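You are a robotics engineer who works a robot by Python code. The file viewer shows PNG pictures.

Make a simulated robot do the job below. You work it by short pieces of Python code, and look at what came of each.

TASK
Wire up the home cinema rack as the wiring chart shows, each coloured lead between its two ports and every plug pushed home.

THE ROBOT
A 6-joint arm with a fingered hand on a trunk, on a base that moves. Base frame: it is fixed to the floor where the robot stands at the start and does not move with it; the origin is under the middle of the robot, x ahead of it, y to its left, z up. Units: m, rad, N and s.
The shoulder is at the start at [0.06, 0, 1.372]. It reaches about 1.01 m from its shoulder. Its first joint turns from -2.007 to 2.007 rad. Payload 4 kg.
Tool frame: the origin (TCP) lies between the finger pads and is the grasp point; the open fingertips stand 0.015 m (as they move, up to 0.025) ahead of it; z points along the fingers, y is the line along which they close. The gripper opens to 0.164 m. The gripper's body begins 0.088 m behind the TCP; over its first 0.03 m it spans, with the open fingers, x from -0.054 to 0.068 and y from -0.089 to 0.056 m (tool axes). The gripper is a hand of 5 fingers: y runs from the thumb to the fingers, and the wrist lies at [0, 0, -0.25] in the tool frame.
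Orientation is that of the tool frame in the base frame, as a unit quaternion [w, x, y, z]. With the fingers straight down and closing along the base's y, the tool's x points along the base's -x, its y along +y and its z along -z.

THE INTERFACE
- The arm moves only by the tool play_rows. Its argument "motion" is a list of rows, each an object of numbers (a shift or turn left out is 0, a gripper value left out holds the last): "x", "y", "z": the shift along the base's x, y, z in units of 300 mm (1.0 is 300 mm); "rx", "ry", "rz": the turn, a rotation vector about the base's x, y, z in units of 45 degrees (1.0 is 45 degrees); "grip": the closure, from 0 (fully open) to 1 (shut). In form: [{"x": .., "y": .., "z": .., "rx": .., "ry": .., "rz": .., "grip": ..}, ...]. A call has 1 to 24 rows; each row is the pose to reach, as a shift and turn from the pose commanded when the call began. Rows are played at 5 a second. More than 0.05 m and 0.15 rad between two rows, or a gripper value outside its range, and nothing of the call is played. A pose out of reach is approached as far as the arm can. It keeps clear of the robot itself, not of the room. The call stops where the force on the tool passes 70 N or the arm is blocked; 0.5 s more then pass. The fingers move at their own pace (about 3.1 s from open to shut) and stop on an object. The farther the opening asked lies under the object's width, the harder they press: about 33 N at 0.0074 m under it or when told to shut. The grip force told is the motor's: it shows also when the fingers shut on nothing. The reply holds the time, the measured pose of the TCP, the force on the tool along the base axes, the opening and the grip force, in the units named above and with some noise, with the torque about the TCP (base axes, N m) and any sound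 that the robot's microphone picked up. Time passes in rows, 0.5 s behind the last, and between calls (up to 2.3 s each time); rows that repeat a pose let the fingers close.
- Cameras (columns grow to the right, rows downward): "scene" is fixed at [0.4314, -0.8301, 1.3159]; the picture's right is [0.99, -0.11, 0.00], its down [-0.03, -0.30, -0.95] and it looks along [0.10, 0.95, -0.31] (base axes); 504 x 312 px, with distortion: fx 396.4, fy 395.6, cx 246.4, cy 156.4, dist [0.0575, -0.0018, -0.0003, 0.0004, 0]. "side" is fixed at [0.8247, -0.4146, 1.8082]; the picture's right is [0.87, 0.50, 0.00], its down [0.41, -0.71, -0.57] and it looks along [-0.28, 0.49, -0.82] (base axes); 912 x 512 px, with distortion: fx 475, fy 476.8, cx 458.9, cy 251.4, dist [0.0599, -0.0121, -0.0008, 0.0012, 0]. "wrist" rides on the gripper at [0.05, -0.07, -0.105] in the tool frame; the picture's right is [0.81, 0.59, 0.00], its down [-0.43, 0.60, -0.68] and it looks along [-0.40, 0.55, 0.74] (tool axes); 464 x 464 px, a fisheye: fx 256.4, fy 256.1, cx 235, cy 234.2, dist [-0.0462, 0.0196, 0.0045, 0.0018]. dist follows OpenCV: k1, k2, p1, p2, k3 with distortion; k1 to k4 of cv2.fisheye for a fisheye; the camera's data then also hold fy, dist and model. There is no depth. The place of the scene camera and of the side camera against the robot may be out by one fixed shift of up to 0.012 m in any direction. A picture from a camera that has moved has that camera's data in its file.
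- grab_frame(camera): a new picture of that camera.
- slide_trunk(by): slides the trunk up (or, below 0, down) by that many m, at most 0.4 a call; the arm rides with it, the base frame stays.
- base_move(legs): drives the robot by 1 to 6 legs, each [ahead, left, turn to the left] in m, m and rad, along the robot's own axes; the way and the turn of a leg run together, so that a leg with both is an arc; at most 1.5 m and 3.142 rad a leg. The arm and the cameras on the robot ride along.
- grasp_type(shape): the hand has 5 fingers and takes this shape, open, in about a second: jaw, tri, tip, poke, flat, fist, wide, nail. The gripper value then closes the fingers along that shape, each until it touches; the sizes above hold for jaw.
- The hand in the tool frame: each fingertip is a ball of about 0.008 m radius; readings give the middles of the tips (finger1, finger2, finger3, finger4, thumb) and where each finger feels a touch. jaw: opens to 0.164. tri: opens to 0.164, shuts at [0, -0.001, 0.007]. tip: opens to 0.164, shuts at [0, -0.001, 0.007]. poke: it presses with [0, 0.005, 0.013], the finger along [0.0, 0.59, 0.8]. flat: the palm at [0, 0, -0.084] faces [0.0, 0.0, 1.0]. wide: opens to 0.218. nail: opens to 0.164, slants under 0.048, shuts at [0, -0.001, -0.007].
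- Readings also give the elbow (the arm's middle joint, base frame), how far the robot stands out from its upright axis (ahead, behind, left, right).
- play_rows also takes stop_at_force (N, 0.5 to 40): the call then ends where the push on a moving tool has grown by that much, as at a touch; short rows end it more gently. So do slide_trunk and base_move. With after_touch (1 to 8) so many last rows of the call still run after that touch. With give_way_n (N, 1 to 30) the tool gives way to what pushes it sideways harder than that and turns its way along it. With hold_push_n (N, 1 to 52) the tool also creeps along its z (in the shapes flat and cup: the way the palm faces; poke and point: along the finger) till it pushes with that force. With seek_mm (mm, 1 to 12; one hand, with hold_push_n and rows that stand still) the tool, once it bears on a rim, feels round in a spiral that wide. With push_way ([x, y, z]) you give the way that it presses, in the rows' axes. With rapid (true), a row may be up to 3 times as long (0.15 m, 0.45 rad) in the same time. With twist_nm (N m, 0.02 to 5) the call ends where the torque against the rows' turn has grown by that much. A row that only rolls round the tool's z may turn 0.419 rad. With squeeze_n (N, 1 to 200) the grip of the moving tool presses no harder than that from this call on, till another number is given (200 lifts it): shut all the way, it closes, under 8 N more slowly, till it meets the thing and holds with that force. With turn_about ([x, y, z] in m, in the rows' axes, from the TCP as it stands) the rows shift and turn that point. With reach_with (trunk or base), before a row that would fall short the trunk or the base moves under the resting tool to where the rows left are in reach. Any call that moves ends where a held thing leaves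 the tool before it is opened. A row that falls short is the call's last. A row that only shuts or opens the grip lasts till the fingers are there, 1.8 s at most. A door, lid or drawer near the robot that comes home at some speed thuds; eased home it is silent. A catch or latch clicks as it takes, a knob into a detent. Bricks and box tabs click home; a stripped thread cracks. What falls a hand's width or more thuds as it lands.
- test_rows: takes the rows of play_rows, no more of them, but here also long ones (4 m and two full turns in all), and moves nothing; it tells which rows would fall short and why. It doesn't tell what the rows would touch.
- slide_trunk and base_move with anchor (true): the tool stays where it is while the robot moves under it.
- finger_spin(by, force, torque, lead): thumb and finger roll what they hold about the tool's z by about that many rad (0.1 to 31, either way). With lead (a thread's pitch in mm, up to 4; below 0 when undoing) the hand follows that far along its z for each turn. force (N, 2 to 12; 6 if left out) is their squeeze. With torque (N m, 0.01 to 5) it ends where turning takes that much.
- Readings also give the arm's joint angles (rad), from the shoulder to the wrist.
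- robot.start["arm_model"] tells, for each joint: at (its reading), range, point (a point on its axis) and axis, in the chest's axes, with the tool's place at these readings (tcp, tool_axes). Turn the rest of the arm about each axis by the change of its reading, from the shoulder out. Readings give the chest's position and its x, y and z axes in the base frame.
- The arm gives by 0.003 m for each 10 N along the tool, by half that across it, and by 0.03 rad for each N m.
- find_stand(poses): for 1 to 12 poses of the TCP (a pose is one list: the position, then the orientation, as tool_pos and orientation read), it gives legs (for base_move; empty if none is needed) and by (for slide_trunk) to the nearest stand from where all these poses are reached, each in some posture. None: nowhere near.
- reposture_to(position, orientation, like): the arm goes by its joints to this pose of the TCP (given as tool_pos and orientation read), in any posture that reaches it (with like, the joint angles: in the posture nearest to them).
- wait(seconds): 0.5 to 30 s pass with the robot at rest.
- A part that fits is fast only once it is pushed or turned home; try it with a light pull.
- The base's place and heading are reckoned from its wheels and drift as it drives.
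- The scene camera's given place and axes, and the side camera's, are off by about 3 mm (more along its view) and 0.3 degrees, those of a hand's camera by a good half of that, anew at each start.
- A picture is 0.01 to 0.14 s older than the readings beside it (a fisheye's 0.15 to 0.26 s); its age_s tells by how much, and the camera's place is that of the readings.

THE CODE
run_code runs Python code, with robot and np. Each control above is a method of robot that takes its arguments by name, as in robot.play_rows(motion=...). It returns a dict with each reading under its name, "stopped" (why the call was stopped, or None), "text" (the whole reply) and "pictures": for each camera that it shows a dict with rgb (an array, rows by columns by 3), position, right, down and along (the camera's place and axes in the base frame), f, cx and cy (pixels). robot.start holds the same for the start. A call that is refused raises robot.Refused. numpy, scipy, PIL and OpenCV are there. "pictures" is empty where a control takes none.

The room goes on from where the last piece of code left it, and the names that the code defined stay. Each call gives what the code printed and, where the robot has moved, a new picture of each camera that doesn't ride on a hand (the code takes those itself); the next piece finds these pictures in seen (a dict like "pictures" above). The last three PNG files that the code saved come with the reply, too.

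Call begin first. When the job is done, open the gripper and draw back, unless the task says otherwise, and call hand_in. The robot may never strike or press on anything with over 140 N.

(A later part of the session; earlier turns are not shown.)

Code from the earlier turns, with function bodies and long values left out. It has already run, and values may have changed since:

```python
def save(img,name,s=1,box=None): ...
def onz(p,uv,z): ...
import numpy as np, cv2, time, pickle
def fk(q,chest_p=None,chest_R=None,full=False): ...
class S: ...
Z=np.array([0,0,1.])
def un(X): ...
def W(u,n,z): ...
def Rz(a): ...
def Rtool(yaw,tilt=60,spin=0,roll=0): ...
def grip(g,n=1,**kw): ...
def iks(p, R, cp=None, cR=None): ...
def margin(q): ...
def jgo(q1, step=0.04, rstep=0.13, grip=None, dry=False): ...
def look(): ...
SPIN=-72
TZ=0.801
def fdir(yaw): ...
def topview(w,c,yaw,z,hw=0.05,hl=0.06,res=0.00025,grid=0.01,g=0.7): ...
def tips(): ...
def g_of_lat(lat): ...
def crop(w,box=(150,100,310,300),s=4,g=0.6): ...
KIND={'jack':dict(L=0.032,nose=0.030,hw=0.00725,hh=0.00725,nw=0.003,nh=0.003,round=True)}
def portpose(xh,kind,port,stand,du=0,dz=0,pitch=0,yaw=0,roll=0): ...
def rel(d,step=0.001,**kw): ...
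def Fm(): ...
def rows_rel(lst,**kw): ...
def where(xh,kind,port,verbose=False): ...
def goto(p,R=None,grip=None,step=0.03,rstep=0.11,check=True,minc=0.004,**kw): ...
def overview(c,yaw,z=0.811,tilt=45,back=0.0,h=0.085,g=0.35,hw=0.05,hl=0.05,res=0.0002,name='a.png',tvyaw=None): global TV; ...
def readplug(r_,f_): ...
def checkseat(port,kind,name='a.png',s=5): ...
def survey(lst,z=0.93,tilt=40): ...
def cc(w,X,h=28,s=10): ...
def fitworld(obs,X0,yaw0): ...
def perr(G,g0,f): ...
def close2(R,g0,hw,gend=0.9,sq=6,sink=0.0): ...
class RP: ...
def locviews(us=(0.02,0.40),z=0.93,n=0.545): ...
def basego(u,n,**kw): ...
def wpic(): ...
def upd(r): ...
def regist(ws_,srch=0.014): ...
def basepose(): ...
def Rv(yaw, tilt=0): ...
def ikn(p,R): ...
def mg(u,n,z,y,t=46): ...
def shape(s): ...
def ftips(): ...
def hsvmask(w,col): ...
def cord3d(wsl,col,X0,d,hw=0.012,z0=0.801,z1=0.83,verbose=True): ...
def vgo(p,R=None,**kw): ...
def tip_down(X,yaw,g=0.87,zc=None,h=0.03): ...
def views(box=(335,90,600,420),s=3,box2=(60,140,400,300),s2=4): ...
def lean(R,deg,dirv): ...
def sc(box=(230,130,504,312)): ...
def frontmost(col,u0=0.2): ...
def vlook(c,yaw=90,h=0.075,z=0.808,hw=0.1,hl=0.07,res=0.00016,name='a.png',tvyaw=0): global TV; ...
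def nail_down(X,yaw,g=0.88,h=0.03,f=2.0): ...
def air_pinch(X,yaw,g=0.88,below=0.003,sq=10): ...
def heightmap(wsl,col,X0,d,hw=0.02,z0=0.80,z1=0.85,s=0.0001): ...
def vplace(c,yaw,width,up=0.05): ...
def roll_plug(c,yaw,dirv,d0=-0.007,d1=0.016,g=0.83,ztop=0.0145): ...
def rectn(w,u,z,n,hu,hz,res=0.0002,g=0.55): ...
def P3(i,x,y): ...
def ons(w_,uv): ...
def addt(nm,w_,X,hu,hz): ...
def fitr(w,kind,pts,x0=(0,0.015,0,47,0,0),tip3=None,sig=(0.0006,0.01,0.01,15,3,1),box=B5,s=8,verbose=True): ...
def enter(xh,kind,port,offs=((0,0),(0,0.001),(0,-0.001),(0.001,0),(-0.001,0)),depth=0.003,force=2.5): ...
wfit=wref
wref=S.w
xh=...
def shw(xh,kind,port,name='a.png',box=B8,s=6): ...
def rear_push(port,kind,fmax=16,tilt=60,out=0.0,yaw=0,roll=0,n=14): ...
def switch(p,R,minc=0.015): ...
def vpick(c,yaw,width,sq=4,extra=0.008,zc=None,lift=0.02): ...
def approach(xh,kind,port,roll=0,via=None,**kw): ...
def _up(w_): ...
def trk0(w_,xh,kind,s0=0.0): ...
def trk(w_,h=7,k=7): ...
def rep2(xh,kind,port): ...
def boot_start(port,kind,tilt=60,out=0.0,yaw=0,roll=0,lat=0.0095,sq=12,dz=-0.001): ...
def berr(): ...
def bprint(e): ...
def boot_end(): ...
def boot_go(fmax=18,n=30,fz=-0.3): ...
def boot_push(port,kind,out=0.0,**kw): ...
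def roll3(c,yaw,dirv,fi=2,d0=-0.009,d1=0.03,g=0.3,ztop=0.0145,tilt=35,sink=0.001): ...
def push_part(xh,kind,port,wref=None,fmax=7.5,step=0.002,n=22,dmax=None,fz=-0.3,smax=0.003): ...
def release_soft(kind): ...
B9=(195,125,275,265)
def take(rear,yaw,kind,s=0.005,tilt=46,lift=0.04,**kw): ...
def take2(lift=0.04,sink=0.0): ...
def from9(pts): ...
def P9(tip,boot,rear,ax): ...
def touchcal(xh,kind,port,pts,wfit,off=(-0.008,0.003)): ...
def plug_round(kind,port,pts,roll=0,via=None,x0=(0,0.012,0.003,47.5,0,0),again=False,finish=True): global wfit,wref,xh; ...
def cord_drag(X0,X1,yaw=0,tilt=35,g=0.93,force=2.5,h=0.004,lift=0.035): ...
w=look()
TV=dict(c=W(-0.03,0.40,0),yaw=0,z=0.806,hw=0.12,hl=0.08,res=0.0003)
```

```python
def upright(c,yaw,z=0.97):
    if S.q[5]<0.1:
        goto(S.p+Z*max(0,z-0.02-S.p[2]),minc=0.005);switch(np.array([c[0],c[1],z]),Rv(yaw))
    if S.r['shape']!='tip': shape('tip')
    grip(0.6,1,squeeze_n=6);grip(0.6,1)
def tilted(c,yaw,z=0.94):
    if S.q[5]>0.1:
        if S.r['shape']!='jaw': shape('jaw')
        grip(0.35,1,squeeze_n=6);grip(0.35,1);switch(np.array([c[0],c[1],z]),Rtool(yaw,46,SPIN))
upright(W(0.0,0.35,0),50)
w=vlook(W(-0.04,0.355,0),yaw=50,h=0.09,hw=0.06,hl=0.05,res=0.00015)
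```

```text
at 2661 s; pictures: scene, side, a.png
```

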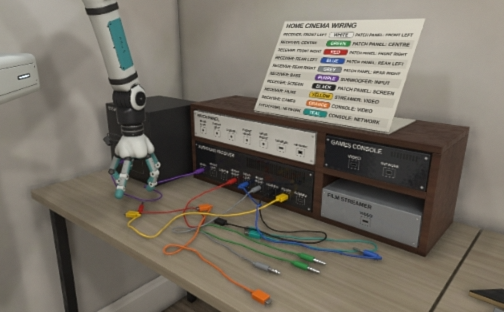

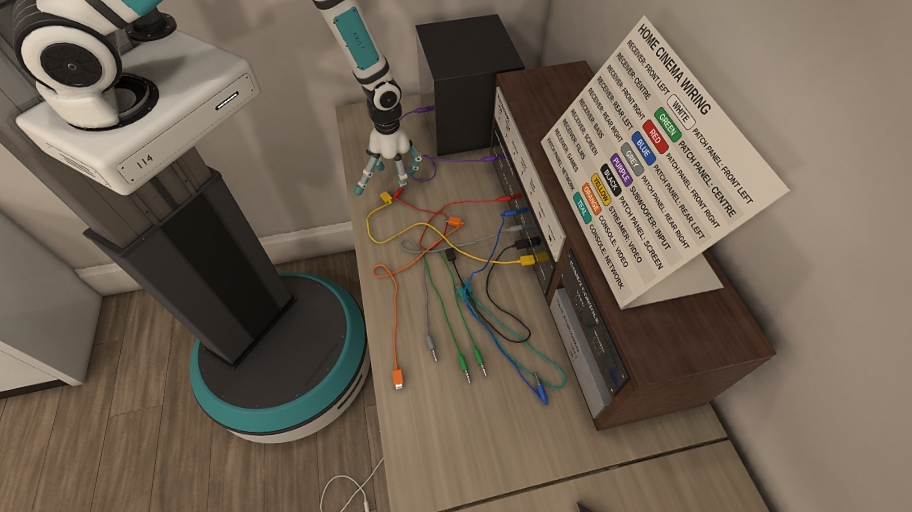

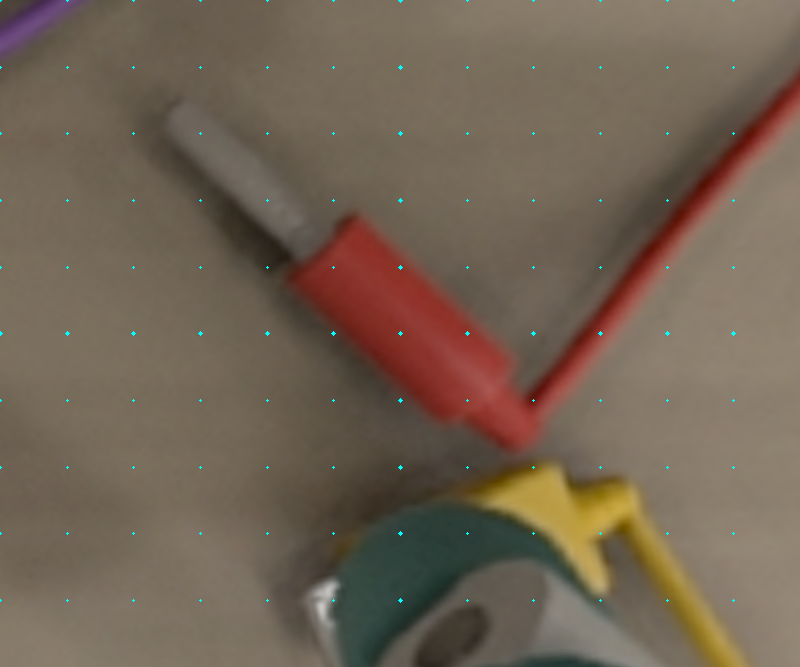

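```python
def vpick(c,yaw,width,sq=4,extra=0.008,zc=None,lift=0.02):
    g=1-((width+extra+0.016)/1.809-0.008)/0.082
    if S.r['shape']!='tip': shape('tip')
    grip(g,1,squeeze_n=sq);grip(g,1);grip(g,1)
    tip_down(c,yaw,g=g,zc=zc);S.w0=S.w
    z0=(TZ+0.008 if zc is None else zc)+0.0065
    gc=1-((width+0.016)/1.809-0.008)/0.082
    for i in range(2):
        if S.p[2]-z0>0.0015:
            rel(-Z*(S.p[2]-z0+0.002),step=0.001,stop_at_force=2.5);look();print('again',round((S.p[2]-z0)*1000,1),np.round(Fm(),1))
    if S.p[2]-z0>0.003: save(crop(S.w,(160,130,330,310),4,0.7),'a.png');raise RuntimeError('not down')
    if S.p[2]-z0<0.0005: rows_rel([(Z*0.0006,g)]*2)
    grip(gc,2);grip(gc+0.06,3,squeeze_n=sq);look();ftips();print(np.round(Fm(),1));S.w1=S.w
    rel(Z*lift,step=0.005);grip(1.0,2,squeeze_n=5);look();ftips()
    save(np.hstack([crop(x_,(160,130,330,310),2,0.7) for x_ in (S.w0,S.w1,S.w)]),'c.png')
    t=S.r.get('touch');assert t is not None and t[4] is not None and S.r['grip_force']>2.5,'not held'
rear,yaw=readplug((480,392),(322,245));c=rear+fdir(yaw)*0.017
vpick(c,yaw,0.0145)
vgo(W(-0.05,0.35,0.86),Rv(80));vgo(W(-0.12,0.31,0.85),Rv(110));vgo(W(-0.2,0.285,0.84),Rv(110),step=0.012)
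vplace(W(-0.22,0.28,0),110,0.0145,up=0.08)
vgo(W(-0.15,0.3,0.96),Rv(100));tilted(W(-0.15,0.3,0),100)
w=overview(W(-0.215,0.282,0),110,z=0.808,hw=0.07,hl=0.08)
```

```text
rear [-0.028   0.3462  0.808 ] yaw 47.1 len 32.4
down err [0.3 0.1 0.8] [-0.4 -0.5  0.2]
tip [[112, -37, -10], [13, 17, 6], [-13, 17, 6], [-114, -36, -11], [0, -21, 8]] 0.0269 0.0 [None, None, None, None, [-0.0017, -0.0238, 0.0158]]
tip [[98, -32, 1], [8, 12, 4], [-8, 10, 5], [-97, -30, 1], [0, -14, 5]] 0.0176 3.6 [None, [0.008, 0.0053, 0.0065], [-0.0082, 0.0053, 0.007], None, [0.0004, -0.0079, 0.0069]]
[ 0.2 -0.1  2. ]
tip [[94, -30, 4], [8, 12, 6], [-8, 10, 5], [-95, -30, 3], [0, -14, 5]] 0.0161 5.1 [None, [0.0074, 0.005, 0.0081], [-0.0085, 0.0049, 0.0081], None, [-0.0004, -0.008, 0.0083]]
(left-the-tool stop) t 2683.1 tips [[-1, -118, -11], [10, -4, 6], [6, 9, 7], [-69, 96, -11], [-8, -3, 7]] op 0.0023 gf 0.1 touch None
Traceback (most recent call last):
  File "code243", line 20, in <module>
    vplace(W(-0.22,0.28,0),110,0.0145,up=0.08)
    ~~~~~~^^^^^^^^^^^^^^^^^^^^^^^^^^^^^^^^^^^^
  File "code182", line 4, in vplace
    vgo(P_+Z*0.02,R,step=0.01,rstep=0.08)
    ~~~^^^^^^^^^^^^^^^^^^^^^^^^^^^^^^^^^^
  File "code144", line 4, in vgo
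    return play(interp(S.p,S.R,np.array(p,float),R,kw.pop('step',0.02),kw.pop('rstep',0.1)),kw.pop('grip',None),**kw)
  File "code75", line 14, in play
    raise RuntimeError('lost the plug?')
RuntimeError: lost the plug?
at 2683 s; pictures: scene, side, c.png
```

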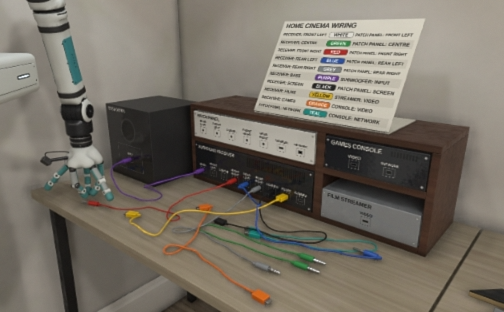

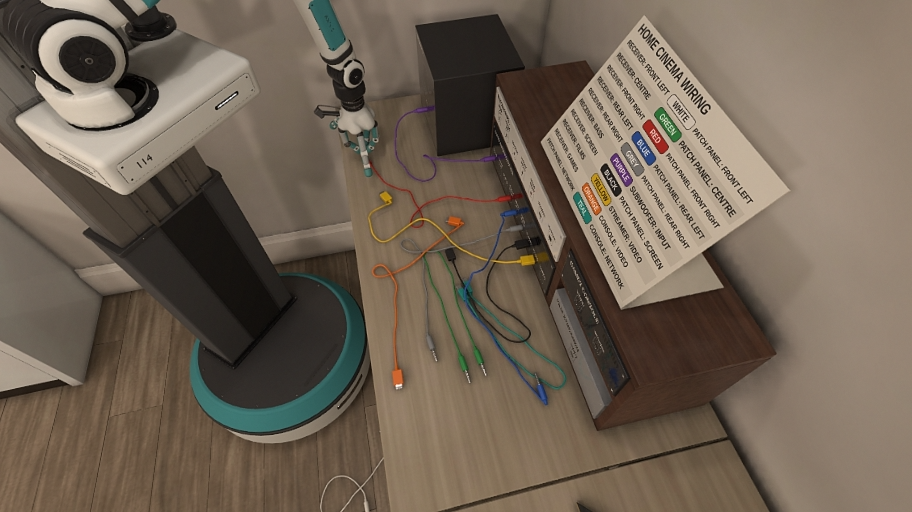

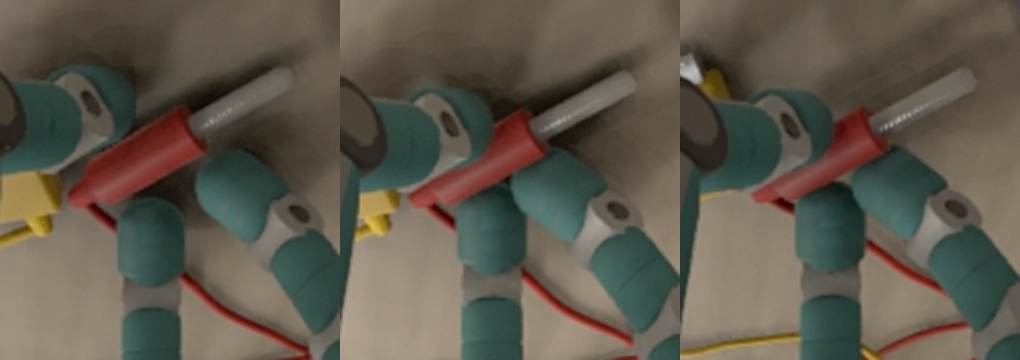

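```python
grip(0.75,2);grip(0.75,2);rel(Z*0.05,step=0.01)
vgo(W(-0.15,0.3,0.96),Rv(100));tilted(W(-0.15,0.3,0),100)
w=overview(W(-0.21,0.285,0),110,z=0.808,hw=0.07,hl=0.08)
```

```text
at 2697 s; pictures: scene, side, a.png
```

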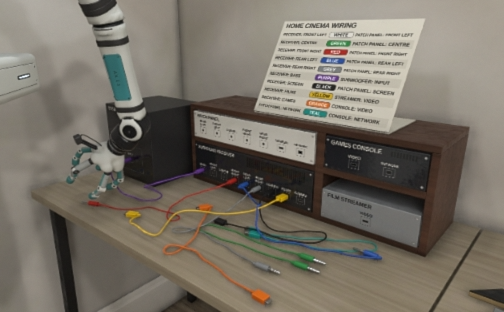

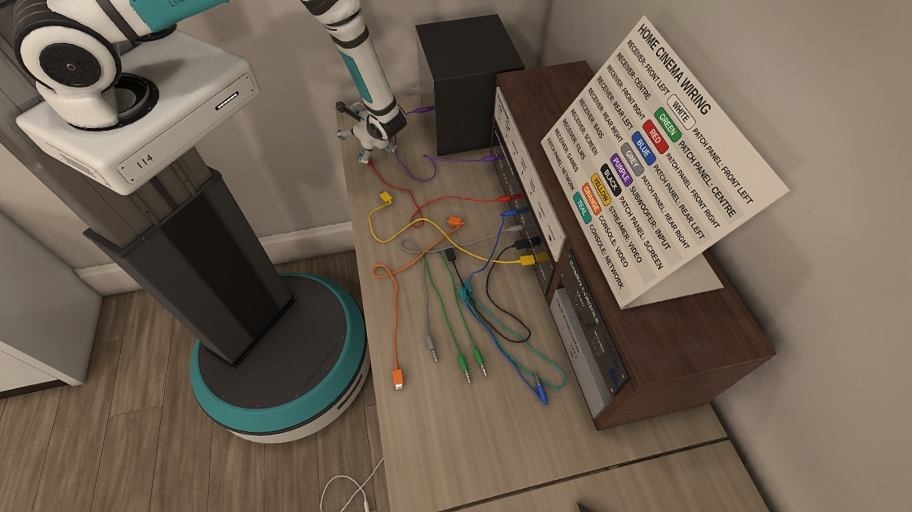

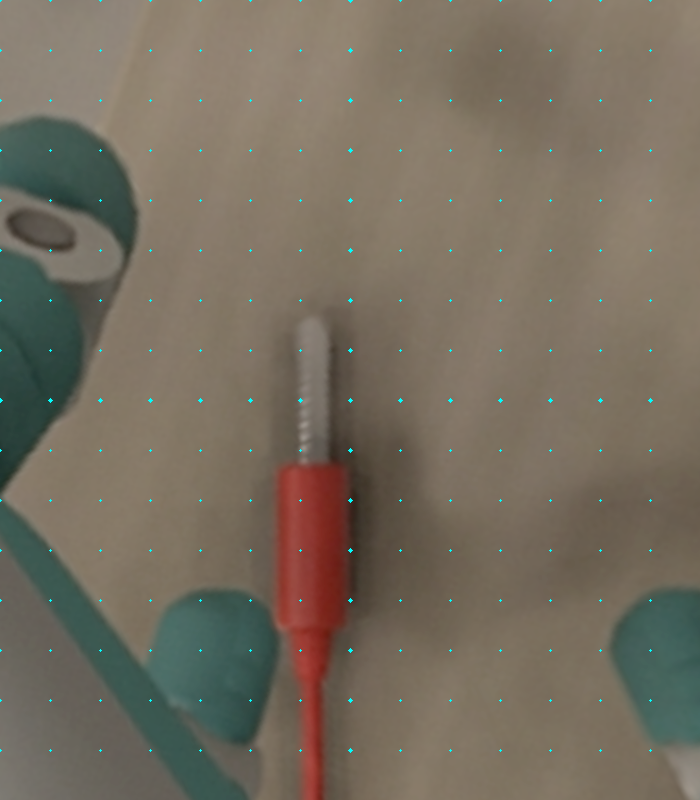

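```python
rear,yaw=readplug((311,629),(313,465))
take(rear,yaw,'jack',s=0.004)
for pt in ('P_RL','P_FR','P_RR','P_SCR','P_NET','C_VID','C_NET','S_VID'):
    p,R=portpose([0,0.012,0.003,47,0,0],'jack',pt,-0.02);q=ikn(p,R);print(pt,None if q is None else round(margin(q),2))
```

```text
rear [-0.1643  0.2933  0.808 ] yaw 109.3 len 32.8
clr 0.1225 margin 0.57
touch err [ 1.9 -1.1  0.7] False
 t 2710.2 tips [[0, -23, 6], [22, -8, 6], [14, 19, 7], [-14, 19, 7], [-22, -8, 7]] op 0.0307 gf 0.0 touch [None, None, [12, 24, 11], [-12, 25, 11], None]
[-0.9 -0.2  3. ]
 t 2717.0 tips [[-1, -13, 3], [13, -4, 2], [12, 12, 4], [-12, 13, 4], [-16, -6, 4]] op 0.0268 gf 6.0 touch [None, None, [7, 10, 7], [-6, 10, 7], None]
[ 0.2 -0.5 -0.4]
 t 2726.3 tips [[0, -12, 2], [11, -4, 4], [11, 10, 4], [-9, 9, 4], [-12, -5, 4]] op 0.0207 gf 5.3 touch [None, None, [6, 9, 6], [-4, 10, 8], None]
P_RL 0.93
P_FR 0.88
P_RR 0.82
P_SCR 0.63
P_NET 0.41
C_VID 0.92
C_NET 0.32
S_VID None
at 2727 s; pictures: scene, side, a.png
```

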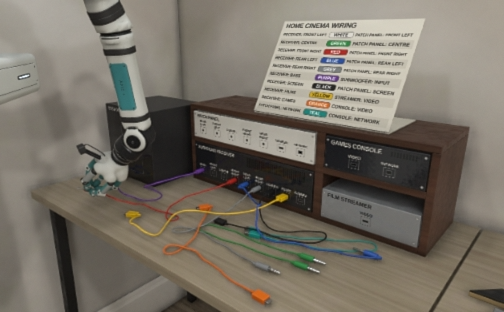

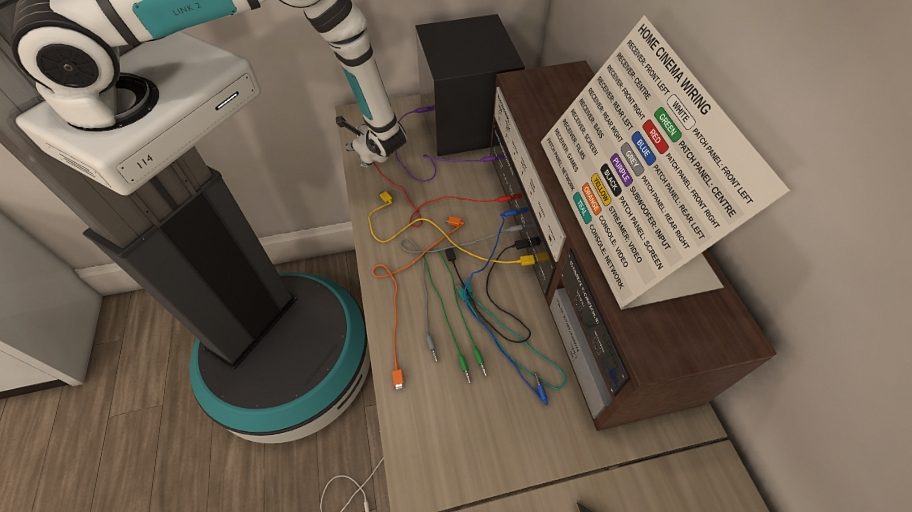

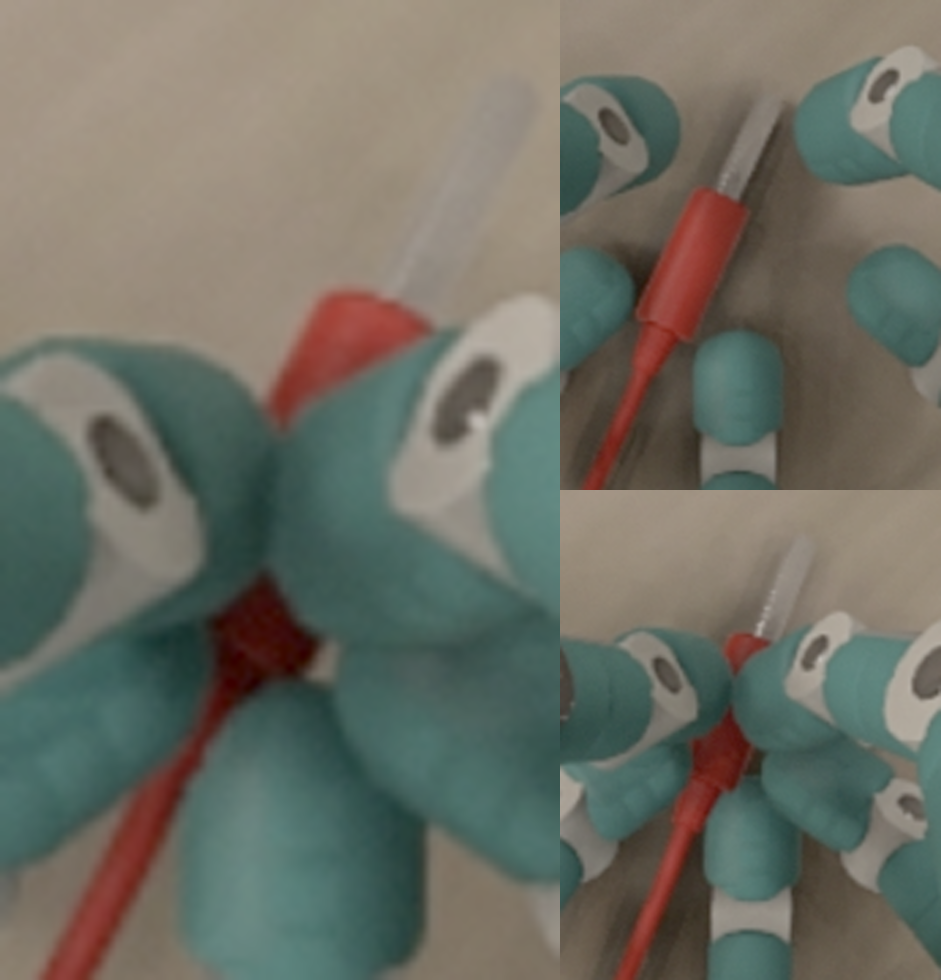

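```python
def putdown(hw=0.00725):
    try: rel(-Z*(S.p[2]-TZ-0.018),step=0.002,stop_at_force=1.5)
    except RuntimeError as e: print(e)
    g=g_of_lat(hw+0.011);rows_rel([(Z*0.001,0.88)]*3+[(Z*0.003,g)]*3+[(Z*0.006,g)]*2,squeeze_n=3);rel(Z*0.04,step=0.008)
putdown();w=overview(W(-0.19,0.285,0),110,z=0.808,hw=0.07,hl=0.08)
```

```text
at 2740 s; pictures: scene, side, a.png
```

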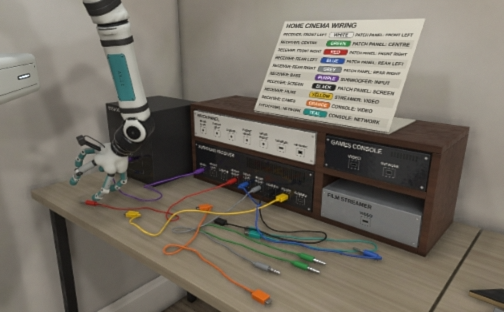

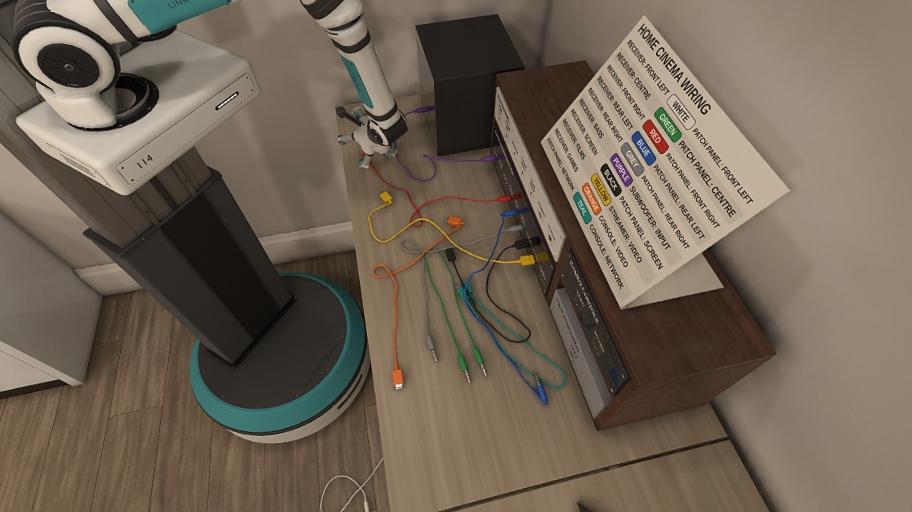

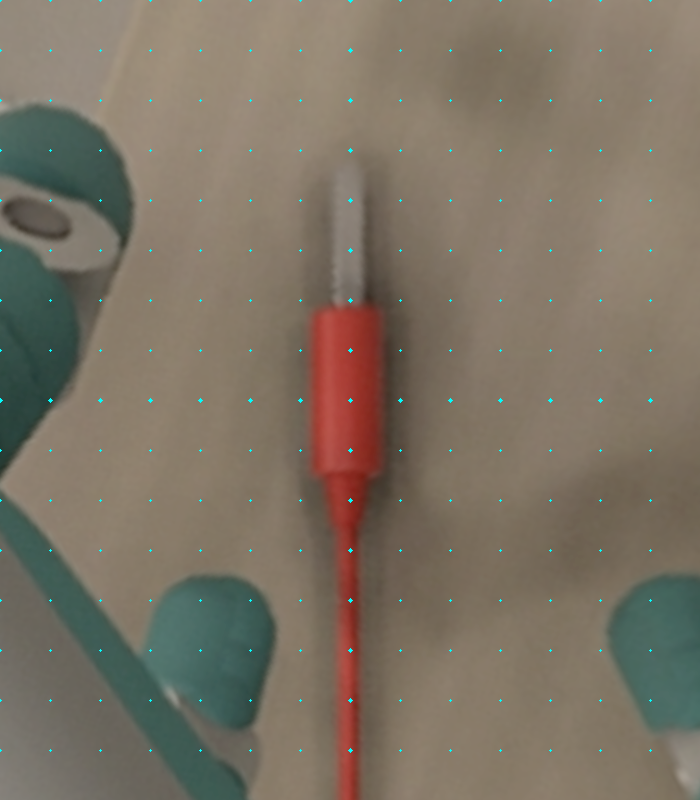

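```python
rear,yaw=readplug((347,473),(347,308))
take(rear,yaw,'jack',s=0.007)
```

```text
rear [-0.1761  0.2894  0.808 ] yaw 110.0 len 33.0
clr 0.1258 margin 0.58
touch err [ 0.2 -1.3 -0.2] True
 t 2753.2 tips [[0, -23, 7], [22, -7, 8], [14, 19, 6], [-13, 19, 7], [-22, -7, 6]] op 0.0294 gf 0.1 touch [None, None, [10, 23, 10], [-10, 23, 10], None]
[-0.1  0.3  1.8]
 t 2759.9 tips [[0, -12, 3], [11, -3, 3], [13, 11, 3], [-13, 10, 5], [-13, -4, 3]] op 0.0226 gf 5.9 touch [None, None, [7, 11, 4], [-7, 11, 6], None]
[ 0.2 -0.   0.1]
 t 2769.2 tips [[-1, -10, 2], [10, -3, 2], [13, 9, 3], [-11, 9, 6], [-11, -4, 3]] op 0.0206 gf 9.1 touch [None, None, [7, 8, 4], [-7, 7, 6], None]
at 2769 s; pictures: scene, side, a.png
```

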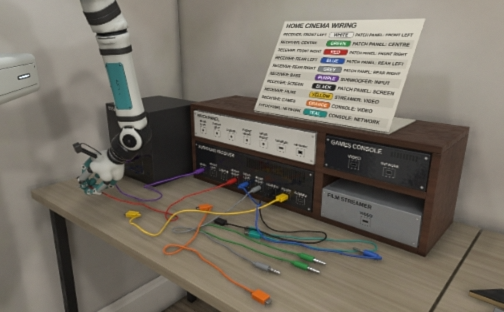

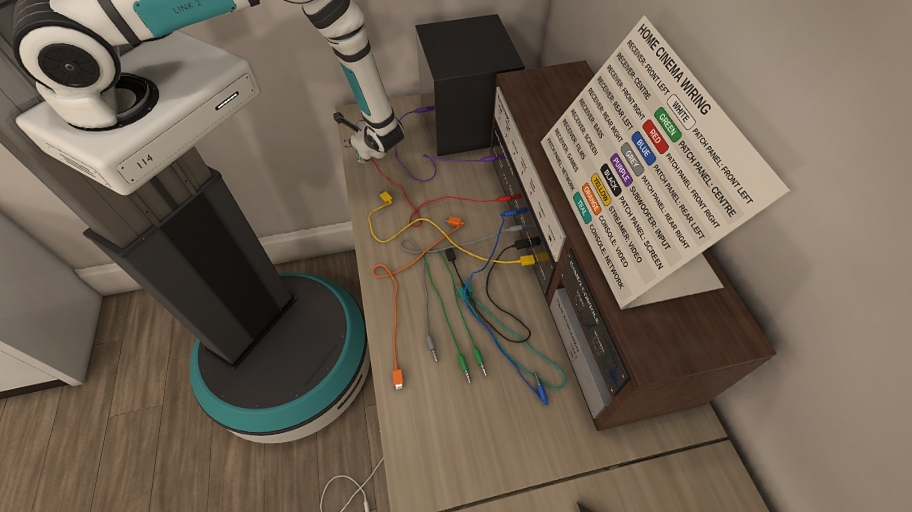

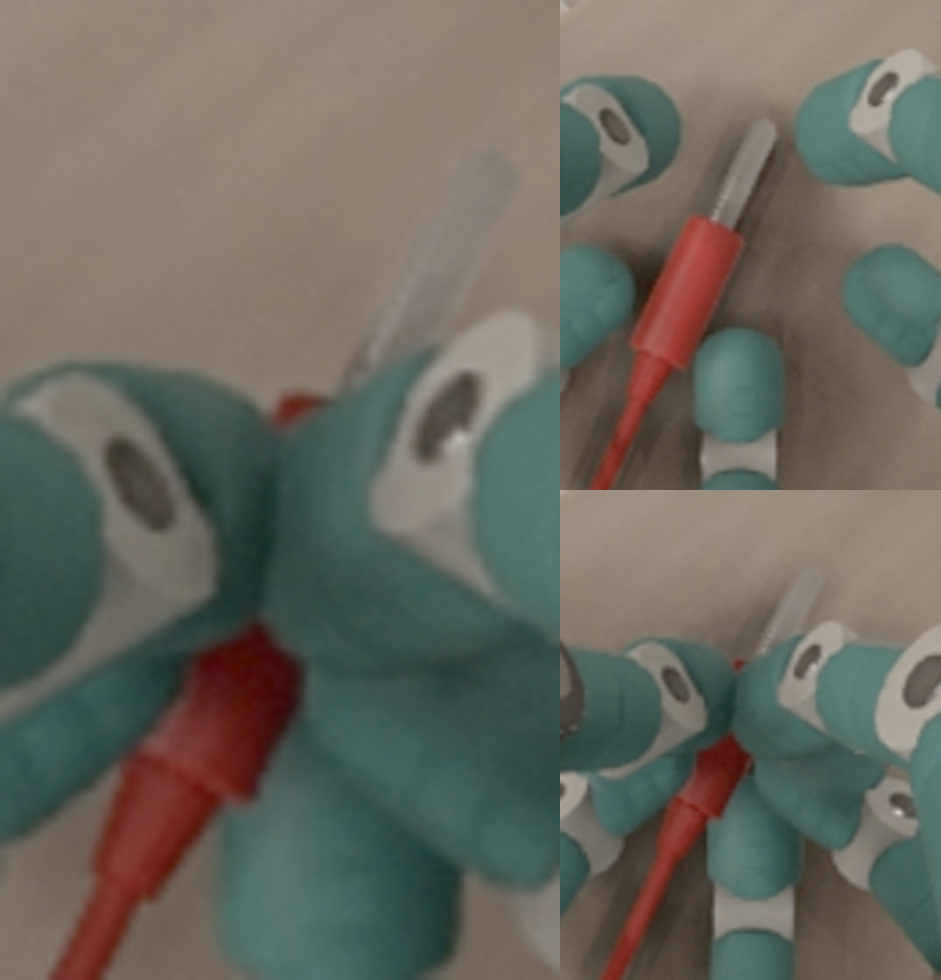

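```python
def go_port(kind,port,pts,roll=0,via=None,x0=(0,0.012,0.003,47.5,0,0)):
    global xh,wref,wfit
    wfit=S.w;xh=fitr(wfit,kind,pts,x0=x0,sig=(0.0006,0.002,0.004,4,3,1));approach(xh,kind,port,roll,via);wref=S.w;S.pts=pts
    print(np.round(where(xh,kind,port,True)*1000,1));tips();shw(xh,kind,port,'a.png',box=B9,s=7)
go_port('jack','P_FR',P9((494,148),(120,888),(188,778),(383,370)),via=[(W(-0.17,0.3,0.92),Rtool(100,47,SPIN)),(W(-0.05,0.38,1.02),Rtool(50,47,SPIN)),(W(0.1,0.5,1.02),Rtool(0,47,SPIN))])
```

```text
fit [-0.2 13.5 -0.6] [45.  -1.1  0. ] res [ 0.1  0.1  0.9  0.1 -0.9 -0.4  0.1]
Traceback (most recent call last):
  File "code248", line 5, in <module>
    go_port('jack','P_FR',P9((494,148),(120,888),(188,778),(383,370)),via=[(W(-0.17,0.3,0.92),Rtool(100,47,SPIN)),(W(-0.05,0.38,1.02),Rtool(50,47,SPIN)),(W(0.1,0.5,1.02),Rtool(0,47,SPIN))])
    ~~~~~~~^^^^^^^^^^^^^^^^^^^^^^^^^^^^^^^^^^^^^^^^^^^^^^^^^^^^^^^^^^^^^^^^^^^^^^^^^^^^^^^^^^^^^^^^^^^^^^^^^^^^^^^^^^^^^^^^^^^^^^^^^^^^^^^^^^^^^^^^^^^^^^^^^^^^^^^^^^^^^^^^^^^^^^^^^^^^^^^^^^
  File "code248", line 3, in go_port
    wfit=S.w;xh=fitr(wfit,kind,pts,x0=x0,sig=(0.0006,0.002,0.004,4,3,1));approach(xh,kind,port,roll,via);wref=S.w;S.pts=pts
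                                                                         ~~~~~~~~^^^^^^^^^^^^^^^^^^^^^^^
  File "code223", line 3, in approach
    for p_,R_ in via: goto(p_,R_,step=0.015,rstep=0.07)
                      ~~~~^^^^^^^^^^^^^^^^^^^^^^^^^^^^^
  File "code65", line 21, in goto
    if e>0.004: raise RuntimeError('path not reachable %.3f %s'%(e,qs[-1]))
                ^^^^^^^^^^^^^^^^^^^^^^^^^^^^^^^^^^^^^^^^^^^^^^^^^^^^^^^^^^^
RuntimeError: path not reachable 0.019 [-0.6306  0.8469  0.      2.0457  2.8623  0.571  -1.1054]
at 2777 s; pictures: scene, side
```

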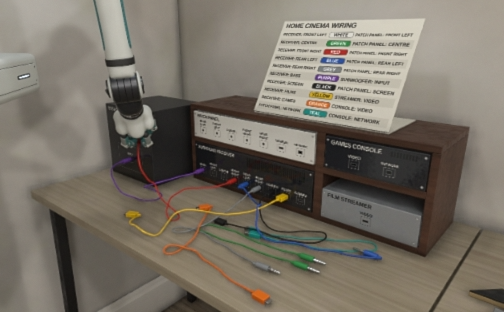

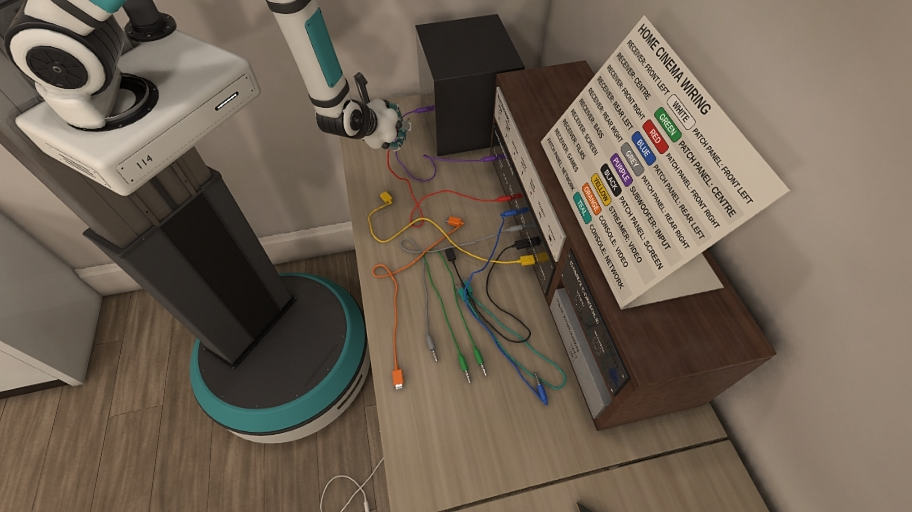

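```python
tips();print(S.q)
for u,n,z,y in [(-0.05,0.38,1.02,50),(-0.05,0.38,1.02,0),(-0.05,0.38,1.02,-30),(0.0,0.45,1.02,0),(0.1,0.5,1.02,0),(0.13,0.56,1.0,0),(0.0,0.45,1.0,50),(0.13,0.5,1.0,50),(0.13,0.5,0.9,0),(0.13,0.4,0.9,0)]:
    print(u,n,z,y,[np.round(q,2).tolist() for q in iks(W(u,n,z),Rtool(y,45,SPIN))])
for pt in ('P_RL','P_FL','P_C','P_FR','P_RR','P_SCR','P_NET','C_VID'):
    p,R=portpose(xh,'jack',pt,-0.0);print(pt,np.round(ikn(p,R),2))
```

```text
t 2777.0 tips [[-1, -10, 3], [9, -2, 3], [13, 10, 5], [-11, 9, 6], [-12, -3, 4]] op 0.0169 gf 9.0 touch [None, None, [8, 9, 4], [-8, 8, 5], None]
[-0.703  0.799  0.     2.234  2.128  0.761 -1.129]
-0.05 0.38 1.02 50 [[-0.71, 0.79, 0.0, 2.22, 2.1, 0.71, -1.09], [-0.71, 0.79, 0.0, 2.22, -1.04, -0.71, 2.05]]
-0.05 0.38 1.02 0 [[-1.12, 0.76, 0.0, 2.33, -2.76, 0.75, -1.28], [-1.12, 0.76, 0.0, 2.33, 0.38, -0.75, 1.86]]
-0.05 0.38 1.02 -30 [[-1.31, 0.8, 0.0, 2.16, -1.89, 0.72, -1.49], [-1.31, 0.8, 0.0, 2.16, 1.26, -0.72, 1.65]]
0.0 0.45 1.02 0 [[-0.93, 0.8, 0.0, 2.18, -2.93, 0.63, -1.3], [-0.93, 0.8, 0.0, 2.18, 0.22, -0.63, 1.84]]
0.1 0.5 1.02 0 [[-0.68, 0.84, 0.0, 2.05, 3.04, 0.53, -1.22], [-0.68, 0.84, 0.0, 2.05, -0.1, -0.53, 1.92]]
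0.13 0.56 1.0 0 [[-0.63, 0.96, 0.0, 1.82, 2.93, 0.43, -1.15], [-0.63, 0.96, 0.0, 1.82, -0.22, -0.43, 1.99]]
0.0 0.45 1.0 50 [[-0.6, 0.91, 0.0, 1.97, 1.85, 0.68, -0.9], [-0.6, 0.91, 0.0, 1.97, -1.29, -0.68, 2.25]]
0.13 0.5 1.0 50 [[-0.37, 1.01, 0.0, 1.69, 1.42, 0.75, -0.61], [-0.37, 1.01, 0.0, 1.69, -1.72, -0.75, 2.53]]
0.13 0.5 0.9 0 [[-0.61, 1.17, 0.0, 1.84, 2.97, 0.66, -1.22], [-0.61, 1.17, 0.0, 1.84, -0.17, -0.66, 1.92]]
0.13 0.4 0.9 0 [[-0.57, 1.14, 0.0, 2.11, 2.97, 0.89, -1.28], [-0.57, 1.14, 0.0, 2.11, -0.17, -0.89, 1.86]]
P_RL [-1.    1.01  0.    1.68  0.46 -0.36  1.61]
P_FL [-0.88  0.99  0.    1.72  0.19 -0.37  1.77]
P_C [-0.75  0.99  0.    1.74 -0.06 -0.37  1.92]
P_FR [-0.63  0.99  0.    1.72 -0.3  -0.37  2.06]
P_RR [-0.5   1.01  0.    1.68 -0.56 -0.37  2.22]
P_SCR [-0.39  1.04  0.    1.6  -0.84 -0.37  2.42]
P_NET [-0.29  1.09  0.    1.49 -1.14 -0.38  2.64]
C_VID [-0.07  1.29  0.    1.05  1.29  0.5   0.09]
at 2777 s; pictures: none, as the robot has not moved
```

```python
def unflip(c=W(0.10,0.46,1.03),y1=35,y2=-45,tilt=40,dry=False):
    if S.q[5]<0: return
    qa=[q for q in iks(c,Rtool(y1,tilt,SPIN)) if q[5]>0 and q[3]>0][0];qb=[q for q in iks(c,Rtool(y2,tilt,SPIN)) if q[5]<0 and q[3]>0][0]
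    print(np.round(qa,2),np.round(qb,2))
    ps=[fk(qa+(qb-qa)*k/10,S.cp,S.cR) for k in range(11)]
    print([(np.round(un(p),2).tolist(),int(np.degrees(np.arccos(-R[2,2]))),int(np.degrees(np.arcsin((R@Rz(np.radians(-SPIN))@np.array([1,0,0]))[2])))) for p,R in ps[::2]])
    if dry: return
    assert abs(qa[4]-qb[4])<1.0
    goto(c,Rtool(y1,tilt,SPIN),step=0.015,rstep=0.07);jgo(qb,step=0.02,rstep=0.07);look();print(S.q)
unflip(dry=True);unflip(y1=50,y2=-65,dry=True)
```

```text
[-0.48  0.8   0.    2.01  1.82  0.54 -0.74] [-0.93  0.8   0.    1.98  1.42 -0.56  1.33]
[([0.1, 0.46, 1.03], 39, 0), ([0.09, 0.44, 1.0], 28, -4), ([0.1, 0.43, 0.99], 20, -2), ([0.1, 0.43, 0.99], 20, 2), ([0.1, 0.44, 1.0], 28, 4), ([0.1, 0.46, 1.03], 40, 0)]
[-0.43  0.84  0.    1.89  1.42  0.65 -0.6 ] [-0.98  0.87  0.    1.81  1.9  -0.73  1.18]
[([0.1, 0.46, 1.03], 39, 0), ([0.1, 0.48, 1.01], 30, -3), ([0.11, 0.49, 1.0], 25, -1), ([0.11, 0.49, 1.0], 25, 2), ([0.11, 0.48, 1.01], 31, 3), ([0.1, 0.46, 1.03], 40, 0)]
at 2777 s; pictures: none, as the robot has not moved
```

```python
unflip(c=W(0.10,0.49,1.07),y1=40,y2=-55,tilt=42)
approach(xh,'jack','P_FR',0,[(W(0.11,0.5,1.03),Rtool(0,45,SPIN))]);wref=S.w
print(np.round(where(xh,'jack','P_FR',True)*1000,1));tips();shw(xh,'jack','P_FR','a.png',box=B9,s=7)
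```

```text
[-0.46  0.76  0.    1.92  1.57  0.59 -0.53] [-0.96  0.79  0.    1.84  1.78 -0.68  1.1 ]
[([0.1, 0.49, 1.07], 41, 0), ([0.1, 0.5, 1.05], 33, -2), ([0.1, 0.51, 1.04], 28, -1), ([0.11, 0.51, 1.04], 28, 1), ([0.1, 0.5, 1.05], 33, 3), ([0.1, 0.49, 1.07], 42, 0)]
[-0.965  0.789  0.     1.848  1.773 -0.686  1.105]
loc n=21 d(unz)mm [ 0.6 -2.6 -0.7] sd [0.2 0.3 0.2] rot [0.18 0.25 0.08] med px 0.31
[-1.1 -9.   0.6]
 t 2798.4 tips [[0, -9, 3], [9, -2, 3], [13, 10, 5], [-11, 9, 6], [-12, -3, 4]] op 0.0171 gf 8.9 touch [None, None, [9, 8, 6], [-8, 7, 6], None]
at 2799 s; pictures: scene, side, a.png
```

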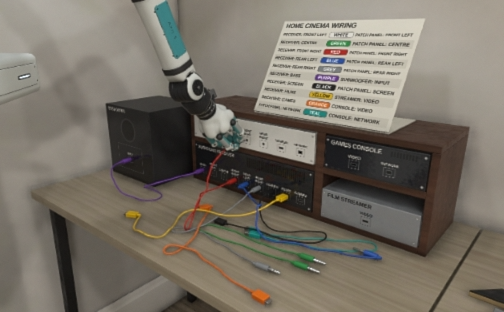

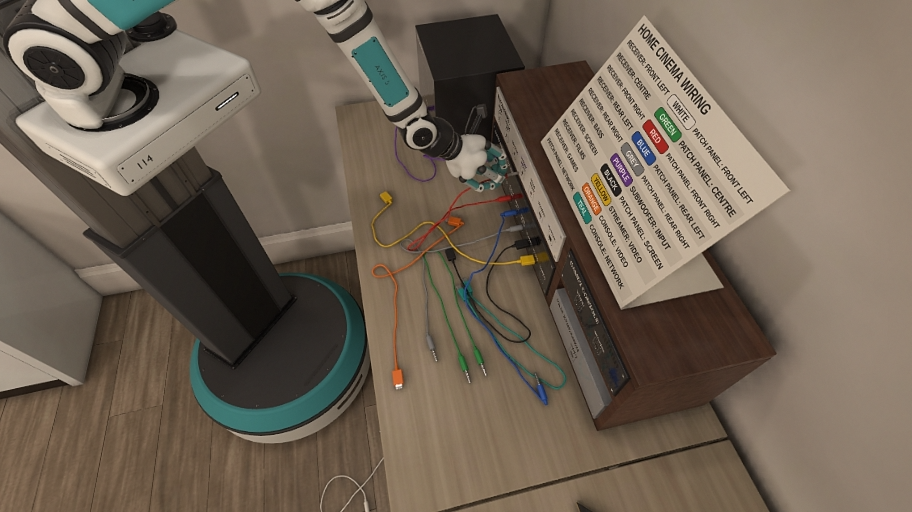

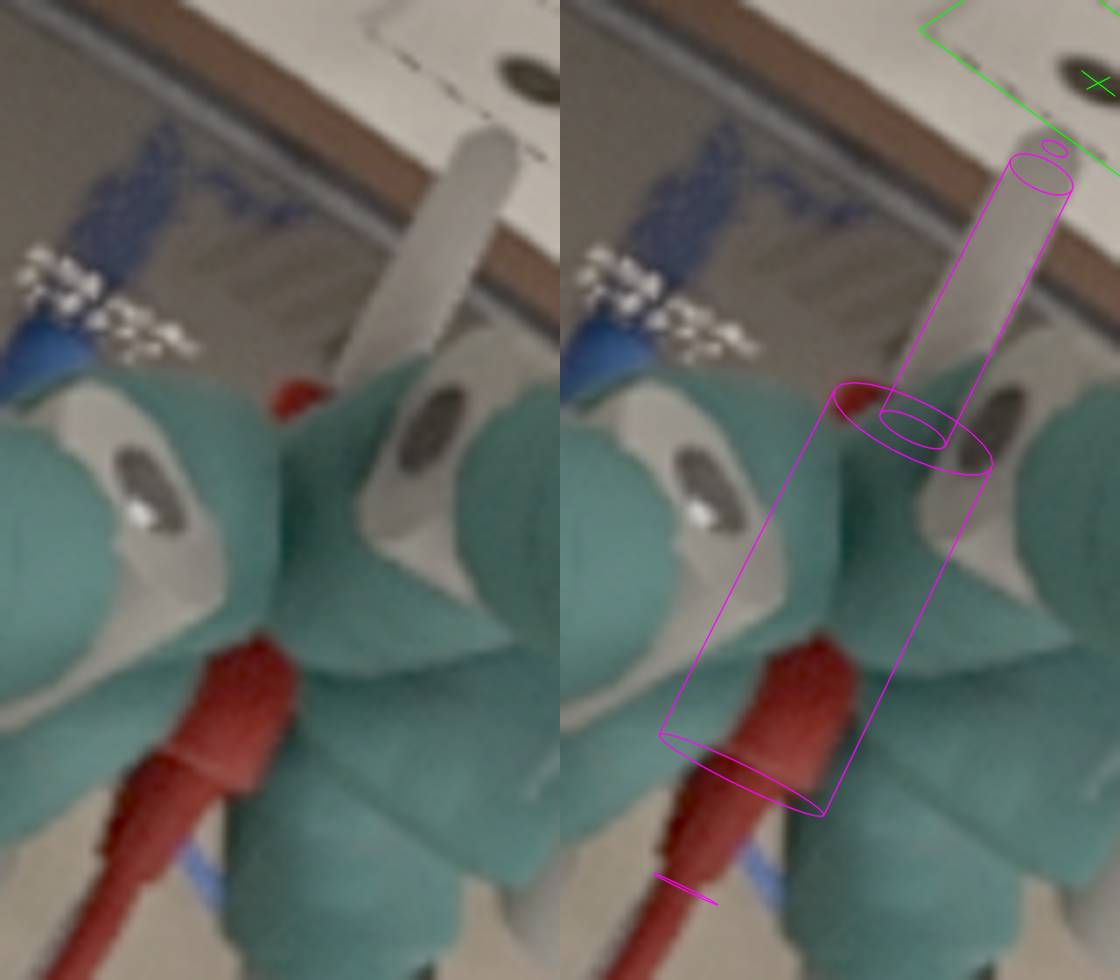

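```python
OFFS=((0,0.002),(0,0.0008),(0,0.0032),(0.0012,0.002),(-0.0012,0.002),(0,-0.0005),(0,0.0045))
def finish_round(kind,port,pts=None,roll=0,finish=True,offs=OFFS):
    global xh,wfit
    if pts is not None: wfit=S.wl if 'dx' in S.wl else S.w;S.pts=pts;xh=fitr(wfit,kind,pts,x0=(0,0.012,0.002,46.5,0,0),sig=(0.0006,0.002,0.004,4,3,1))
    x2=touchcal(xh,kind,port,S.pts,wfit)
    assert x2 is not None and abs(x2[4])<9
    xh=x2;p,R=portpose(xh,kind,port,0.005,roll=roll);goto(p,R,step=0.003,rstep=0.02)
    ok=enter(xh,kind,port,offs=offs)
    if not ok: shw(xh,kind,port);return None
    d=push_part(xh,kind,port);shw(xh,kind,port,'c.png',s=4)
    if finish and d>0.012:
        release_soft(kind);checkseat(port,kind,name='b.png',s=4);boot_push(port,kind,out=KIND[kind]['nose']+0.003-d,roll=roll)
    return d
finish_round('jack','P_FR',P9((496,128),(127,868),(195,772),(385,362)))
```

```text
fit [-0.1 12.7  0.5] [44.  -0.3  0. ] res [ 0.5  0.3  1.1  1.  -0.9 -1.4  0.8]
servo 1 [-7.5 -7.7  2.3]
touch [-8.   0.7  3.5] [-0.3 -1.9 -0.3] True
fit [-0.  13.3  0.4] [42.7  0.2  0. ] res [ 0.8 -0.1  0.6  2.  -1.2 -0.8  0.8  0.3  0.   0.5]
servo 3 [ 0.2 -3.2  2.1]
  try [1.  3.9 1.4] [-0.6 -0.2 -0.3]
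[0.9 6.3 2.2] F [-0.3 -0.5 -0.4] slip -0.1 (0.98) depth 6.2 0.0171 9.0
[0.5 8.4 2.2] F [-0.   0.2  0.1] slip -0.1 (0.98) depth 8.3 0.0171 8.9
[1.2 9.8 1.4] F [-1.  -2.3  0.5] slip -0.6 (0.99) depth 9.2 0.0171 9.0
[ 0.6 10.7  1.5] F [-0.5 -4.   0.2] slip -0.7 (0.98) depth 10.0 0.0171 9.0
[ 0.7 11.8  2.1] F [-0.4 -4.9  0.2] slip -0.9 (0.98) depth 10.9 0.0171 9.1
[ 0.1 13.   2.4] F [-0.3 -6.6  0.1] slip -1.1 (0.99) depth 11.9 0.0171 9.3
[ 0.1 15.   2.4] F [-0.3 -4.4  0.1] slip -1.1 (0.99) depth 13.9 0.0171 8.7
[ 0.1 17.2  2.3] F [-0.3 -4.9  0.2] slip -1.3 (0.99) depth 15.9 0.0171 8.7
[-0.3 19.5  2.9] F [-0.6 -6.7 -0.2] slip -1.6 (0.98) depth 17.9 0.0171 8.7
[-0.7 20.3  2.9] F [-0.  -6.9  0.8] slip -2.5 (0.98) depth 17.8 0.0171 8.8
[-1.1 21.4  3.9] F [ 0.2 -6.7  0.6] slip -3.3 (0.99) depth 18.1 0.0171 8.7
release [[0.3, -2.2, -0.4], [0.3, -2.0, 1.9], [0.7, 1.0, 0.8], [1.0, -1.3, 0.0], [-0.3, -6.9, -2.4]]
[  0.  -13.    0.5] [ 0.4 -3.8  2.2]
[ -0.7 -12.9   0.2] [ 0.4 -6.1  3.2]
[ -0.6 -12.    1.2] [ 0.7 -7.1  0.8]
[ -0.4 -10.2   2.4] [ 1.  -8.4  2.5]
[-1.3 -9.8  2.3] [ 1.7 -9.9  1.2]
[-1.  -9.3  1.9] [  0.4 -13.1   1.8]
[-1.2 -8.5  2.7] [ -0.1 -12.4   0.1]
[-0.5 -3.6  3.8] [-1.  -8.6 -0.6]
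[-0.7 -2.6  3.7] [ 0.2 -8.7 -0. ]
[-0.6 -1.   3.4] [-0.4 -9.2  0.5]
SOUND heard snap
[-0.3  1.2  3.4] [-1.  -8.9 -0.4]
[-0.6  1.6  3.6] [ -0.2 -12.2  -0.3]
[0.  1.7 4.1] [  0.3 -15.8   0.4]
 t 2878.8 tips [[2, -9, 11], [6, 2, 9], [8, 14, 6], [-8, 11, 6], [-6, -2, 8]] op 0.0001 gf 4.8 touch [None, None, None, [-5, 13, 14], None]
snap True
at 2884 s; pictures: scene, side, c.png, b.png, a.png
```

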